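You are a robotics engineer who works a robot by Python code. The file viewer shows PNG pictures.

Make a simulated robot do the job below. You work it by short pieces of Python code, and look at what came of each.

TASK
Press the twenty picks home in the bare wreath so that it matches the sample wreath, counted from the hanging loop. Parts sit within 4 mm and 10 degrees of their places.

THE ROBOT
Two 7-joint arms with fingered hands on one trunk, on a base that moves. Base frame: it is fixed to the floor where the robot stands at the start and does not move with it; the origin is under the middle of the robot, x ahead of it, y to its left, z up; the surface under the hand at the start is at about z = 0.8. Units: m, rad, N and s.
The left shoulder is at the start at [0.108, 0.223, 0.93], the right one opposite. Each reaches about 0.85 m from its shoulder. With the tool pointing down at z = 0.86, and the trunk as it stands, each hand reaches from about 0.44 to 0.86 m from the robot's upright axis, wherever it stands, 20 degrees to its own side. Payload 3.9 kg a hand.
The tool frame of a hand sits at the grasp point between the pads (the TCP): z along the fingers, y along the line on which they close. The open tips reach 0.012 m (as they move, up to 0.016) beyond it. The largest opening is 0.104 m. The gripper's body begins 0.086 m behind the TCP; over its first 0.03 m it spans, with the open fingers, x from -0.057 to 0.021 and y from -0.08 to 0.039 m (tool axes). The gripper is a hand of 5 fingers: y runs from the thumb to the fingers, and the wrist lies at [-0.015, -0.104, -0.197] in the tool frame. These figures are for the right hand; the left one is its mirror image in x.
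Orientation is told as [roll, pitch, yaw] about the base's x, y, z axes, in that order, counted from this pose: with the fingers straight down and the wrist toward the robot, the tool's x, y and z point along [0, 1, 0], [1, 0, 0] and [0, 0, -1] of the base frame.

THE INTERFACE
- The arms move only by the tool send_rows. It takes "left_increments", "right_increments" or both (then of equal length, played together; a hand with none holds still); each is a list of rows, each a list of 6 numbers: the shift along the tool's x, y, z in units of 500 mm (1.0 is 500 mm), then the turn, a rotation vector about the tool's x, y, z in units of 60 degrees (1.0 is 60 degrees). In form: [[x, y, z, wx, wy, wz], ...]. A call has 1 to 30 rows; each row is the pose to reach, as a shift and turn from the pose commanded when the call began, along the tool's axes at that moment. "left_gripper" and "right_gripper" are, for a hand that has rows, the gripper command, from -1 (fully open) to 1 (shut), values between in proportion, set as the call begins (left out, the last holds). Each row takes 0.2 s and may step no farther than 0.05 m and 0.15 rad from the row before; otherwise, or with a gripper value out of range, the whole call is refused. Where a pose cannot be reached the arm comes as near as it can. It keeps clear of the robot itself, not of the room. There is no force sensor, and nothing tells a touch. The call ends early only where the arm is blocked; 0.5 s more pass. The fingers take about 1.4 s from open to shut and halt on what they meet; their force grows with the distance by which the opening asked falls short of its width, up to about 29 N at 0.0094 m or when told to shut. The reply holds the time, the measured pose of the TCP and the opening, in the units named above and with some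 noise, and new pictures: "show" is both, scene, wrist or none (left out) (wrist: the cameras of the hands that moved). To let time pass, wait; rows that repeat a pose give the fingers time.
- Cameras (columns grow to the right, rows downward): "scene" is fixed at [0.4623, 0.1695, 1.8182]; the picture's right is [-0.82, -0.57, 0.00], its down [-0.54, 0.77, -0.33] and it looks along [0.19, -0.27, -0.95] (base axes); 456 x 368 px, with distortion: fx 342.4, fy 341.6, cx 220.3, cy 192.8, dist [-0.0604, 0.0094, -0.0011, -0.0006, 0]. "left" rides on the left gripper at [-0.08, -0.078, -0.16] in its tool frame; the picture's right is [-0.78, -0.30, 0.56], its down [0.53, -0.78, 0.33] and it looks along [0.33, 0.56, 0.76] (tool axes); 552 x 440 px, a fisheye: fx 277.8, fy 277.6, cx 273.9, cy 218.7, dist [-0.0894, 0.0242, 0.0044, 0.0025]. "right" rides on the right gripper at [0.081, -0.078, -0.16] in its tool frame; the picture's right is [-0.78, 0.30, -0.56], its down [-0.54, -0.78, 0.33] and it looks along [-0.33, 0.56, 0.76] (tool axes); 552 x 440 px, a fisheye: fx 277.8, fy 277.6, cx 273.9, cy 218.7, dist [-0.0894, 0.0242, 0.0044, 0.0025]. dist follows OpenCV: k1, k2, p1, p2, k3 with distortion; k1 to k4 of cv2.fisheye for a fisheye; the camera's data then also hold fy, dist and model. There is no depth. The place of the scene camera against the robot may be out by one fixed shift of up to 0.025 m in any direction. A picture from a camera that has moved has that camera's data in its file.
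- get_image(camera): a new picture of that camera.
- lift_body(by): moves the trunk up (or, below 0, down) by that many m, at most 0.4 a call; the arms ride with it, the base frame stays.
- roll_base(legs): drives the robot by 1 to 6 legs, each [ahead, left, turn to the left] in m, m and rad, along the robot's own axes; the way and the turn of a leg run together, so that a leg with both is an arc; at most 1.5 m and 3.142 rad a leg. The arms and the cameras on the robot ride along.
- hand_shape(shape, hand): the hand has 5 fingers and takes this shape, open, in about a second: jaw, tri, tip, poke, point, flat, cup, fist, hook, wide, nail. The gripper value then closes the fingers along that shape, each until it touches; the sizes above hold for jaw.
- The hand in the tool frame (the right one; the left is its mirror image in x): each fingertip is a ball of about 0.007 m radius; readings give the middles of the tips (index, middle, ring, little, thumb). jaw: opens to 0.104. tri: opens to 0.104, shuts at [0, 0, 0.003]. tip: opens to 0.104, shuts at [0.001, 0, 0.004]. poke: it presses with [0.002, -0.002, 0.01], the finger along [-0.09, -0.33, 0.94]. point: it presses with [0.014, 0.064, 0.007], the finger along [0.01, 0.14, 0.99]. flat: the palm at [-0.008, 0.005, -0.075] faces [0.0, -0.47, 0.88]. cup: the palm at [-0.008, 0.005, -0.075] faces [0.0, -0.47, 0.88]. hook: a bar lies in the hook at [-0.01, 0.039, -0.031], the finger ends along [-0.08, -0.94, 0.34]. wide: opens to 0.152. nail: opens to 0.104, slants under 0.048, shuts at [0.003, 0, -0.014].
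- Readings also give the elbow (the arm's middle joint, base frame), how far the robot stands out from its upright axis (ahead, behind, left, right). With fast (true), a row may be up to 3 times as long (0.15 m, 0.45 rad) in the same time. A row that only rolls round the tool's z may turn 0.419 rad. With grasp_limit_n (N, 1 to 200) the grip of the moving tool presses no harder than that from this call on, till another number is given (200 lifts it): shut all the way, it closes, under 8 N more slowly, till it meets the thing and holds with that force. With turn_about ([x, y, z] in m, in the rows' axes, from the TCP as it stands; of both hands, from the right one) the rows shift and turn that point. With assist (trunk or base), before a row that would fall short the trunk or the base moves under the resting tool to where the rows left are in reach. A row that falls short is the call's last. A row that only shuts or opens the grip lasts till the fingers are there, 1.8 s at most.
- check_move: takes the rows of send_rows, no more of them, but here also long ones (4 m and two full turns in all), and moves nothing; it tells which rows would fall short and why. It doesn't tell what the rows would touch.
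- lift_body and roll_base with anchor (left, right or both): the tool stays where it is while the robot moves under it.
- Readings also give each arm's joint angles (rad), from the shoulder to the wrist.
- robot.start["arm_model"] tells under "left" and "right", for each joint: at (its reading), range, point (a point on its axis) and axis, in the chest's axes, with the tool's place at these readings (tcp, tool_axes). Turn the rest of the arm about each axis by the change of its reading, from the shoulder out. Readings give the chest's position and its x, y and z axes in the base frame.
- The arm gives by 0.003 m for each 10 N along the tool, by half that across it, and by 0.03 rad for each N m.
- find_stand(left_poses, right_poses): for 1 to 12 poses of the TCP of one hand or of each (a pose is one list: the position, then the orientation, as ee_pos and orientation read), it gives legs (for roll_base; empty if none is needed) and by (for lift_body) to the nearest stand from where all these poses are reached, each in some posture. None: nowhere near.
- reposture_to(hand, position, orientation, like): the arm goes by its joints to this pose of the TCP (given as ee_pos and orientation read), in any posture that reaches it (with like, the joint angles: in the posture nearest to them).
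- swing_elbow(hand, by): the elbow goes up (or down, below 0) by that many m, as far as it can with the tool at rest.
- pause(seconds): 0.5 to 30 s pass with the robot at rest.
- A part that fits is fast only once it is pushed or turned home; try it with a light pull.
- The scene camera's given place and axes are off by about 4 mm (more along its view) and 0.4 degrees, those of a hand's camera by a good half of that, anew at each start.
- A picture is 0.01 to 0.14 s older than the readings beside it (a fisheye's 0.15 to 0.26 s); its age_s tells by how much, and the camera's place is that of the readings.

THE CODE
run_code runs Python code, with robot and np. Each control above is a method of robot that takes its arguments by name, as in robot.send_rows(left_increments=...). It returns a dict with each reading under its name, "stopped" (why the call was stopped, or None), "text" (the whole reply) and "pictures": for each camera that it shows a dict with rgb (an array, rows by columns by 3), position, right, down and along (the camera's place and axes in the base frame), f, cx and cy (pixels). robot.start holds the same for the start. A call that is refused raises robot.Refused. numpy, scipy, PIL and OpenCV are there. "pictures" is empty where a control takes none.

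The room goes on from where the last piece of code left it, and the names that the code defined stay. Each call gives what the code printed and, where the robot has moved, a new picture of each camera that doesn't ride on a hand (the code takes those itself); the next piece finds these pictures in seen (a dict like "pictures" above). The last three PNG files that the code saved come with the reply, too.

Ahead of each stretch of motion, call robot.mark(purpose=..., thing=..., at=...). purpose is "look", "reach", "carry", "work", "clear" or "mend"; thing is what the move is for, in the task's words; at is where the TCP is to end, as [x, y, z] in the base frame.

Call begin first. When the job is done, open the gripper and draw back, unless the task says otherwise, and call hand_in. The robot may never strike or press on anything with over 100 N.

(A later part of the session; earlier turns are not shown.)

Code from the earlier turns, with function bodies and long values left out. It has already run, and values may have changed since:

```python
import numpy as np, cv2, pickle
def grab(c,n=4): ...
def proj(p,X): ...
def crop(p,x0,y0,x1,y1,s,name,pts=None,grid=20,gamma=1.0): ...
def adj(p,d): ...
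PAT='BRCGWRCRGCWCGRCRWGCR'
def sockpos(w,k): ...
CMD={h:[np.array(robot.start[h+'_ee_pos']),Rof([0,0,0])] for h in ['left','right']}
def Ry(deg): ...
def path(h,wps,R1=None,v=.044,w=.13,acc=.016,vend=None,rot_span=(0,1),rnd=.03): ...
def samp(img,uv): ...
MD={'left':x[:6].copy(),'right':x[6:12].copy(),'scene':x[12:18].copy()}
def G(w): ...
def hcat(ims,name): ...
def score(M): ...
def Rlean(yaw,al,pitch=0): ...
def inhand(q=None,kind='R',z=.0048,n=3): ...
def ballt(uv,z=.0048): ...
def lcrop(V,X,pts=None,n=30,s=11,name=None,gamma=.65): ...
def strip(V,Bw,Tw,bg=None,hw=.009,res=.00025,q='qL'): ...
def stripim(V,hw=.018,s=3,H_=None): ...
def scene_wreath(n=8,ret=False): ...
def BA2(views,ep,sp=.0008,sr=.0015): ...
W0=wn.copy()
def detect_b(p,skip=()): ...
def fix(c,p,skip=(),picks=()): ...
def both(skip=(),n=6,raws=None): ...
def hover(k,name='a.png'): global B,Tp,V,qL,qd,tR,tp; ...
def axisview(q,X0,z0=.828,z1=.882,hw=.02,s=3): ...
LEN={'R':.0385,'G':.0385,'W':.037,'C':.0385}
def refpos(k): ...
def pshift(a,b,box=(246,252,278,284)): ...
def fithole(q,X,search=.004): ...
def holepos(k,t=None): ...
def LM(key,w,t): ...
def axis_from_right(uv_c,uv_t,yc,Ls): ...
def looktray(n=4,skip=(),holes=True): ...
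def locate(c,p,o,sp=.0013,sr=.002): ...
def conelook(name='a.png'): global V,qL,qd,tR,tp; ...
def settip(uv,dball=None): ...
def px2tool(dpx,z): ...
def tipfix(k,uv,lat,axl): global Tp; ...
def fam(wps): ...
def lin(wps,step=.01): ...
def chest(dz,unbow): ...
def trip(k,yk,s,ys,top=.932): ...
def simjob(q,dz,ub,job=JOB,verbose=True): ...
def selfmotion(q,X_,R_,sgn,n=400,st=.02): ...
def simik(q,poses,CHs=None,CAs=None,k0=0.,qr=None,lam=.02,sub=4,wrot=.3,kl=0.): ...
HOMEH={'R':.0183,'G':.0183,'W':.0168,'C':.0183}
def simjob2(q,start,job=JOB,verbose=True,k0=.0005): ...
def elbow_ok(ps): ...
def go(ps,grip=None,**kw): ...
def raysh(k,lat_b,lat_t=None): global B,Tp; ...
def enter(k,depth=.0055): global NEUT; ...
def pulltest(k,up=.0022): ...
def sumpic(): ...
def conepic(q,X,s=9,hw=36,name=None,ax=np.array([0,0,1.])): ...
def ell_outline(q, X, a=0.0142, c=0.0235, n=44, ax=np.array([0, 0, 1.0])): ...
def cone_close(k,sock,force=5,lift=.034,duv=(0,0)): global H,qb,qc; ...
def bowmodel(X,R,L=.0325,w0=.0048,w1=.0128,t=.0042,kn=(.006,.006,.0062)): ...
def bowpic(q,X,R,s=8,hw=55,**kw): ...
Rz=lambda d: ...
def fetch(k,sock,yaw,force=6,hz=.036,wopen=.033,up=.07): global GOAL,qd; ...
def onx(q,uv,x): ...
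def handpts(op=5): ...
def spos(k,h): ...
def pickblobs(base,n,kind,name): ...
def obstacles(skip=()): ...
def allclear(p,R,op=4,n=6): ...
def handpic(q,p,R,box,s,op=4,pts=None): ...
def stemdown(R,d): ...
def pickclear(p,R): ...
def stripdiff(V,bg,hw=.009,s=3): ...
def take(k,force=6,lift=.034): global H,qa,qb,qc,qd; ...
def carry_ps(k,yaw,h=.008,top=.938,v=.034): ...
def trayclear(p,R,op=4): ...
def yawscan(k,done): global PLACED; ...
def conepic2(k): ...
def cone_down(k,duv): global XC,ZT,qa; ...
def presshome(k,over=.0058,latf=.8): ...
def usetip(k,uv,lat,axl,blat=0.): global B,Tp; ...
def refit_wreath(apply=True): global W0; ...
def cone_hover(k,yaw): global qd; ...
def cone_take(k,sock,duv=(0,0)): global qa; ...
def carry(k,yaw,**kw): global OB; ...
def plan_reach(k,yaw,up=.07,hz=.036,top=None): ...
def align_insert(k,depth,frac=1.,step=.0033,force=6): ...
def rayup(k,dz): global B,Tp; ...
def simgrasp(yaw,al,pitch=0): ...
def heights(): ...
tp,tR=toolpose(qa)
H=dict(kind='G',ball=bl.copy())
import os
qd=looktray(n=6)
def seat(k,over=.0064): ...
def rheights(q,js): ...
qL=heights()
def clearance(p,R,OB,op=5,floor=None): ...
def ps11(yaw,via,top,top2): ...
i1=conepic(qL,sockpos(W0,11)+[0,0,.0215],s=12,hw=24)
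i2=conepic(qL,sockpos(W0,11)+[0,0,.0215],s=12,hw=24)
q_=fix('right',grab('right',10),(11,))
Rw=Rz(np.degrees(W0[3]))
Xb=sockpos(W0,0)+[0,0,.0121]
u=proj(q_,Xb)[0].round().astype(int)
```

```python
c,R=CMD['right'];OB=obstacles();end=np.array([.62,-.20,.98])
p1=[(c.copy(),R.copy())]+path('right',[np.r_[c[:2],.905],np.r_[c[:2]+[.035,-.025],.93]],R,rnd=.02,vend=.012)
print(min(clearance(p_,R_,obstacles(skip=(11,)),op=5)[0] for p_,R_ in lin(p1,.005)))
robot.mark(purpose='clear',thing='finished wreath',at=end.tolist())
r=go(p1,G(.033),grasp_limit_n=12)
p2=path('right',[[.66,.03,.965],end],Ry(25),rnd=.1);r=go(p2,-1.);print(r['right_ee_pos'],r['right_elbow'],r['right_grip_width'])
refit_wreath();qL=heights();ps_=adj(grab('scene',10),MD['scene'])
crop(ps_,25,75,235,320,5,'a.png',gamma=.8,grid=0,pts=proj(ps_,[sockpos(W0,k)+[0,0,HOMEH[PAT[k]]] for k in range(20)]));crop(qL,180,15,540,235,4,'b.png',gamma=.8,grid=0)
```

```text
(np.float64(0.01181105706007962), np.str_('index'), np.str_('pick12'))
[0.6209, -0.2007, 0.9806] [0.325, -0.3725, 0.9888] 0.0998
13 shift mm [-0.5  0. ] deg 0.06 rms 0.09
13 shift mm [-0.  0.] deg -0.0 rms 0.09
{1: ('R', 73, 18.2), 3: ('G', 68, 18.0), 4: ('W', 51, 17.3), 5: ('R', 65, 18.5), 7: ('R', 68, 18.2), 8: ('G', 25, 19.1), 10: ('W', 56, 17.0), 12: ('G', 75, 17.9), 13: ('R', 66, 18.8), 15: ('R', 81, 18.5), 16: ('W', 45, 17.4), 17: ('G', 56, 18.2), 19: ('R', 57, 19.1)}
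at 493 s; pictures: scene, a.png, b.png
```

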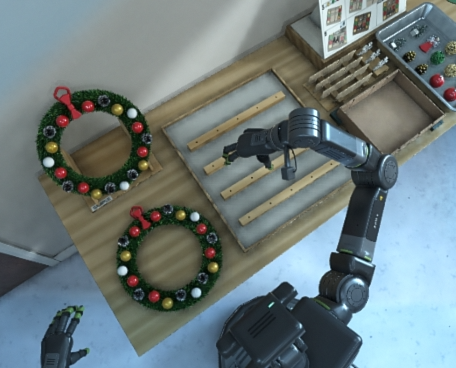

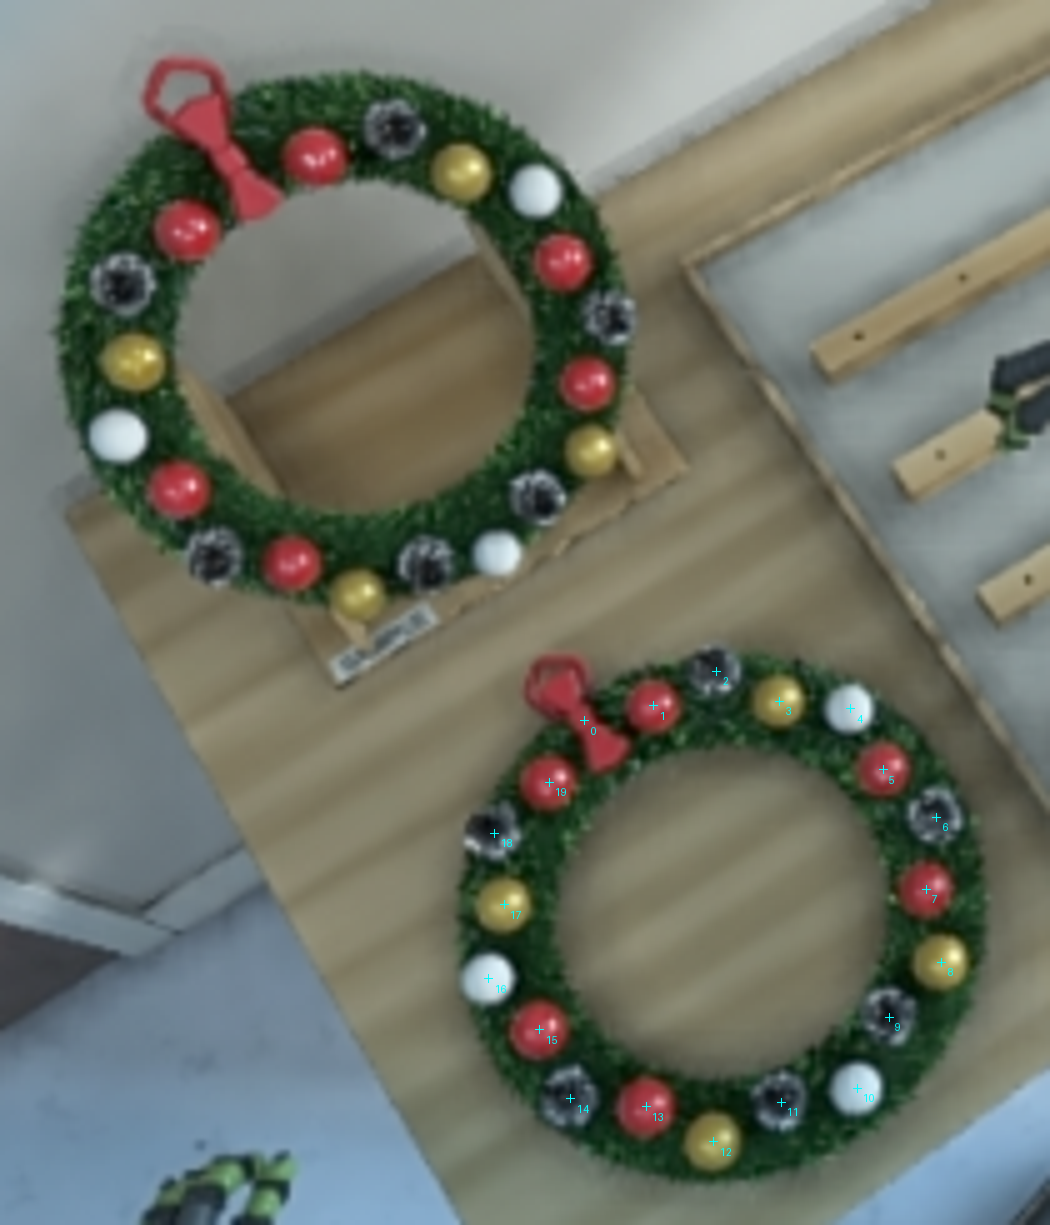

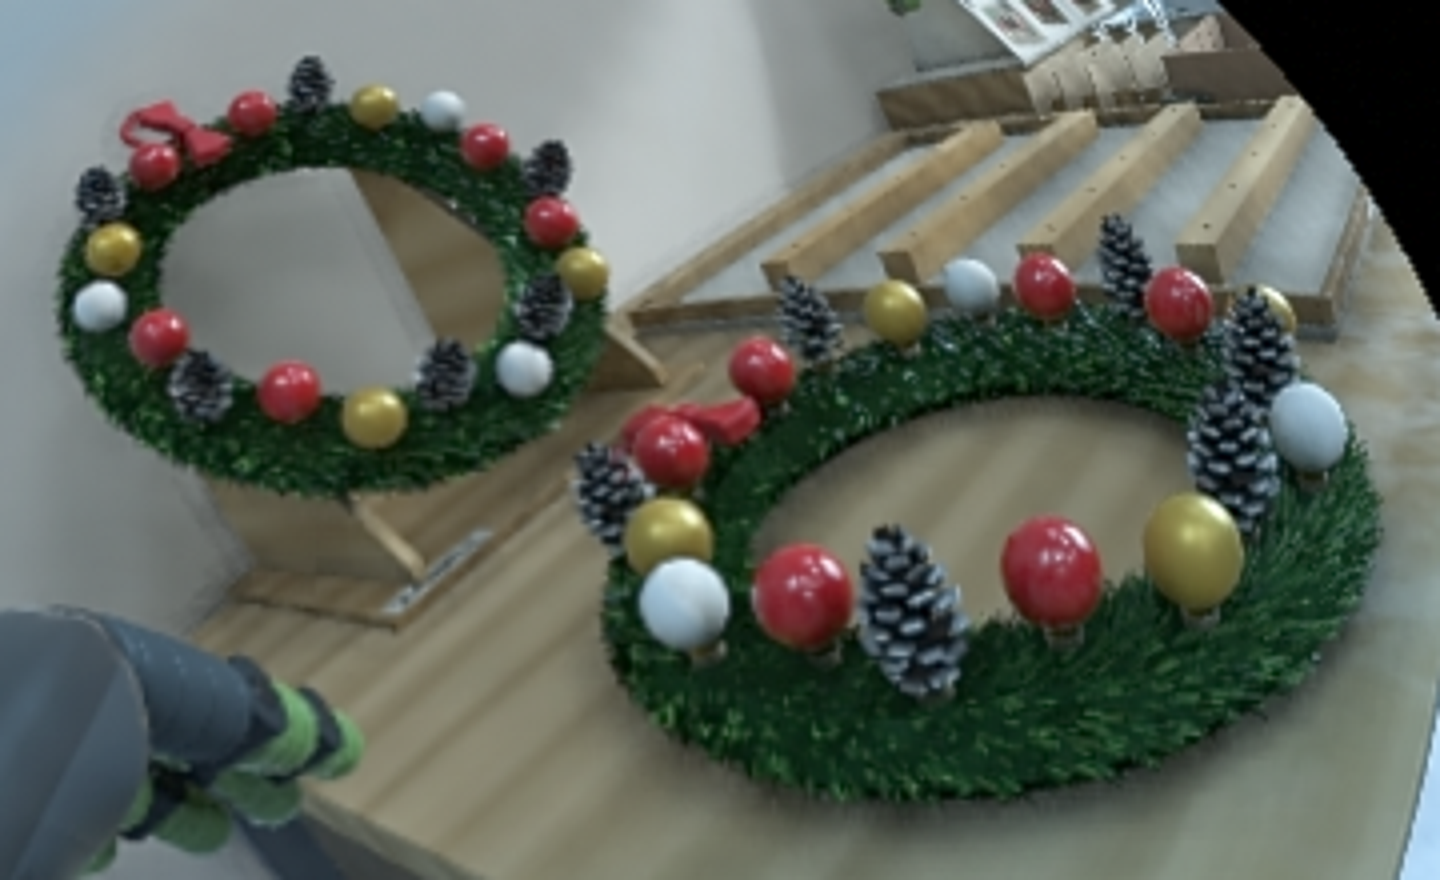

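```python
p0=robot.start['pictures']['scene']['rgb'];p1_=grab('scene',6)['rgb']
hcat([crop(p0,0,0,456,368,2,None,grid=0,gamma=.8),crop(p1_,0,0,456,368,2,None,grid=0,gamma=.8)],'a.png')
q_=adj(grab('scene',10),MD['scene']);a=q_['rgb'].astype(float)
g=np.mgrid[-.03:.0301:.0005,-.02:.0201:.0005].reshape(2,-1).T;Rw=Rz(np.degrees(W0[3]));Xb=sockpos(W0,0)+[0,0,.016]
col=samp(a,proj(q_,Xb+np.c_[g,np.zeros(len(g))]@Rw.T));m=(col[:,0]-col[:,1]>45)&(g[:,0]<.012)
P=g[m];print('bow: side offset of knot/inner wing mm',[round(P[(P[:,0]>x0)&(P[:,0]<x1),1].mean()*1e3,1) for x0,x1 in((-.026,-.018),(-.014,-.006),(-.004,.004),(.006,.012))])
for n in('b.png','c.png'):
    if os.path.exists(n):os.remove(n)
```

```text
bow: side offset of knot/inner wing mm [np.float64(-0.0), np.float64(0.2), np.float64(0.3), np.float64(0.8)]
at 493 s; pictures: a.png
```

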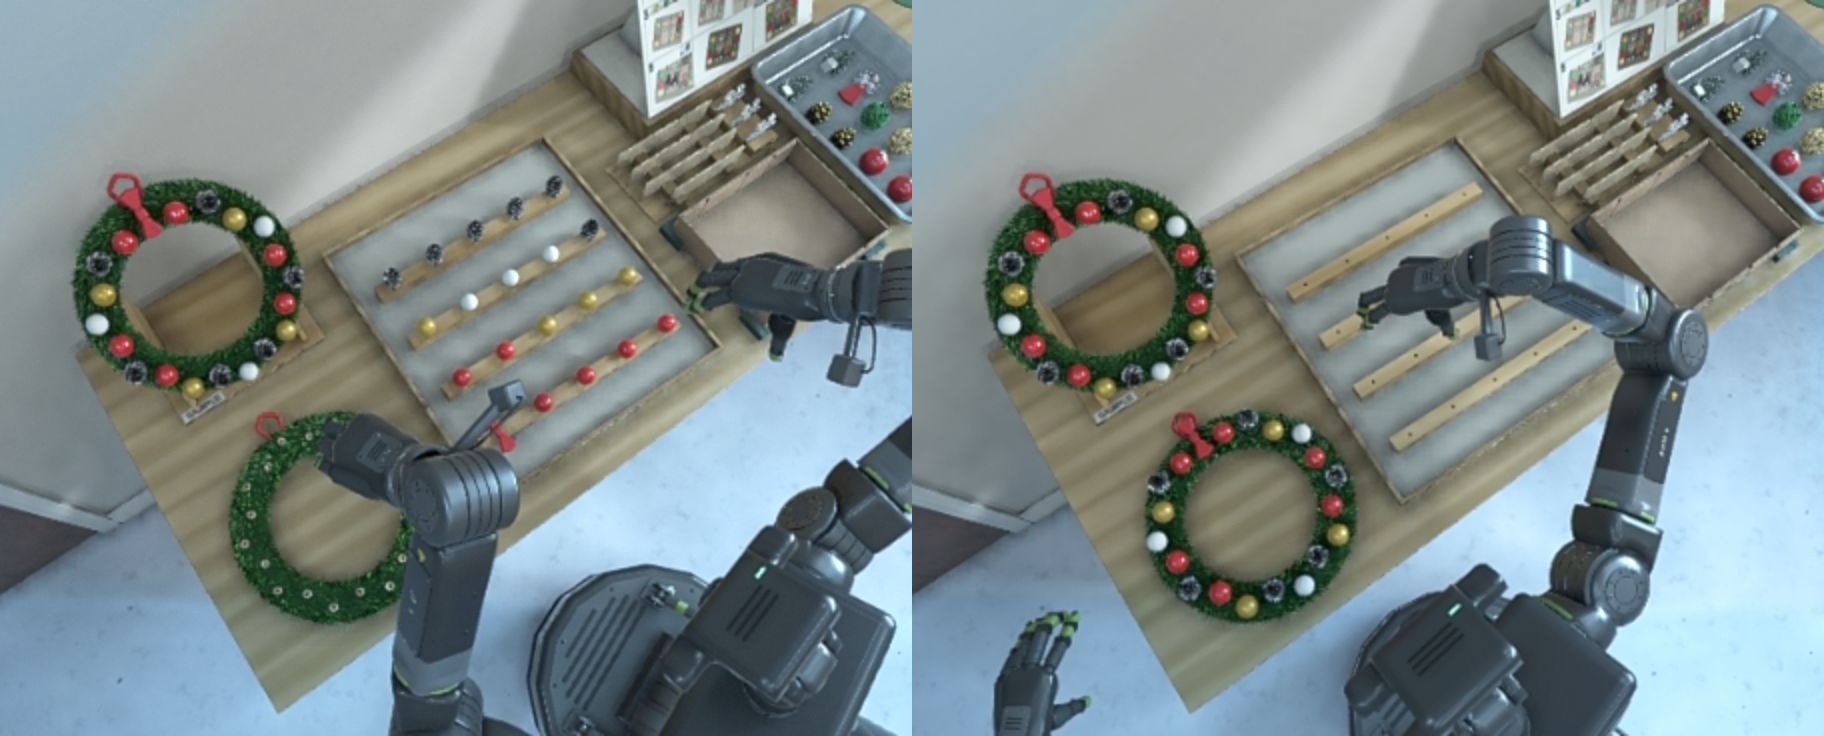

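Request:
hand_in()

```text
Handed in.
```

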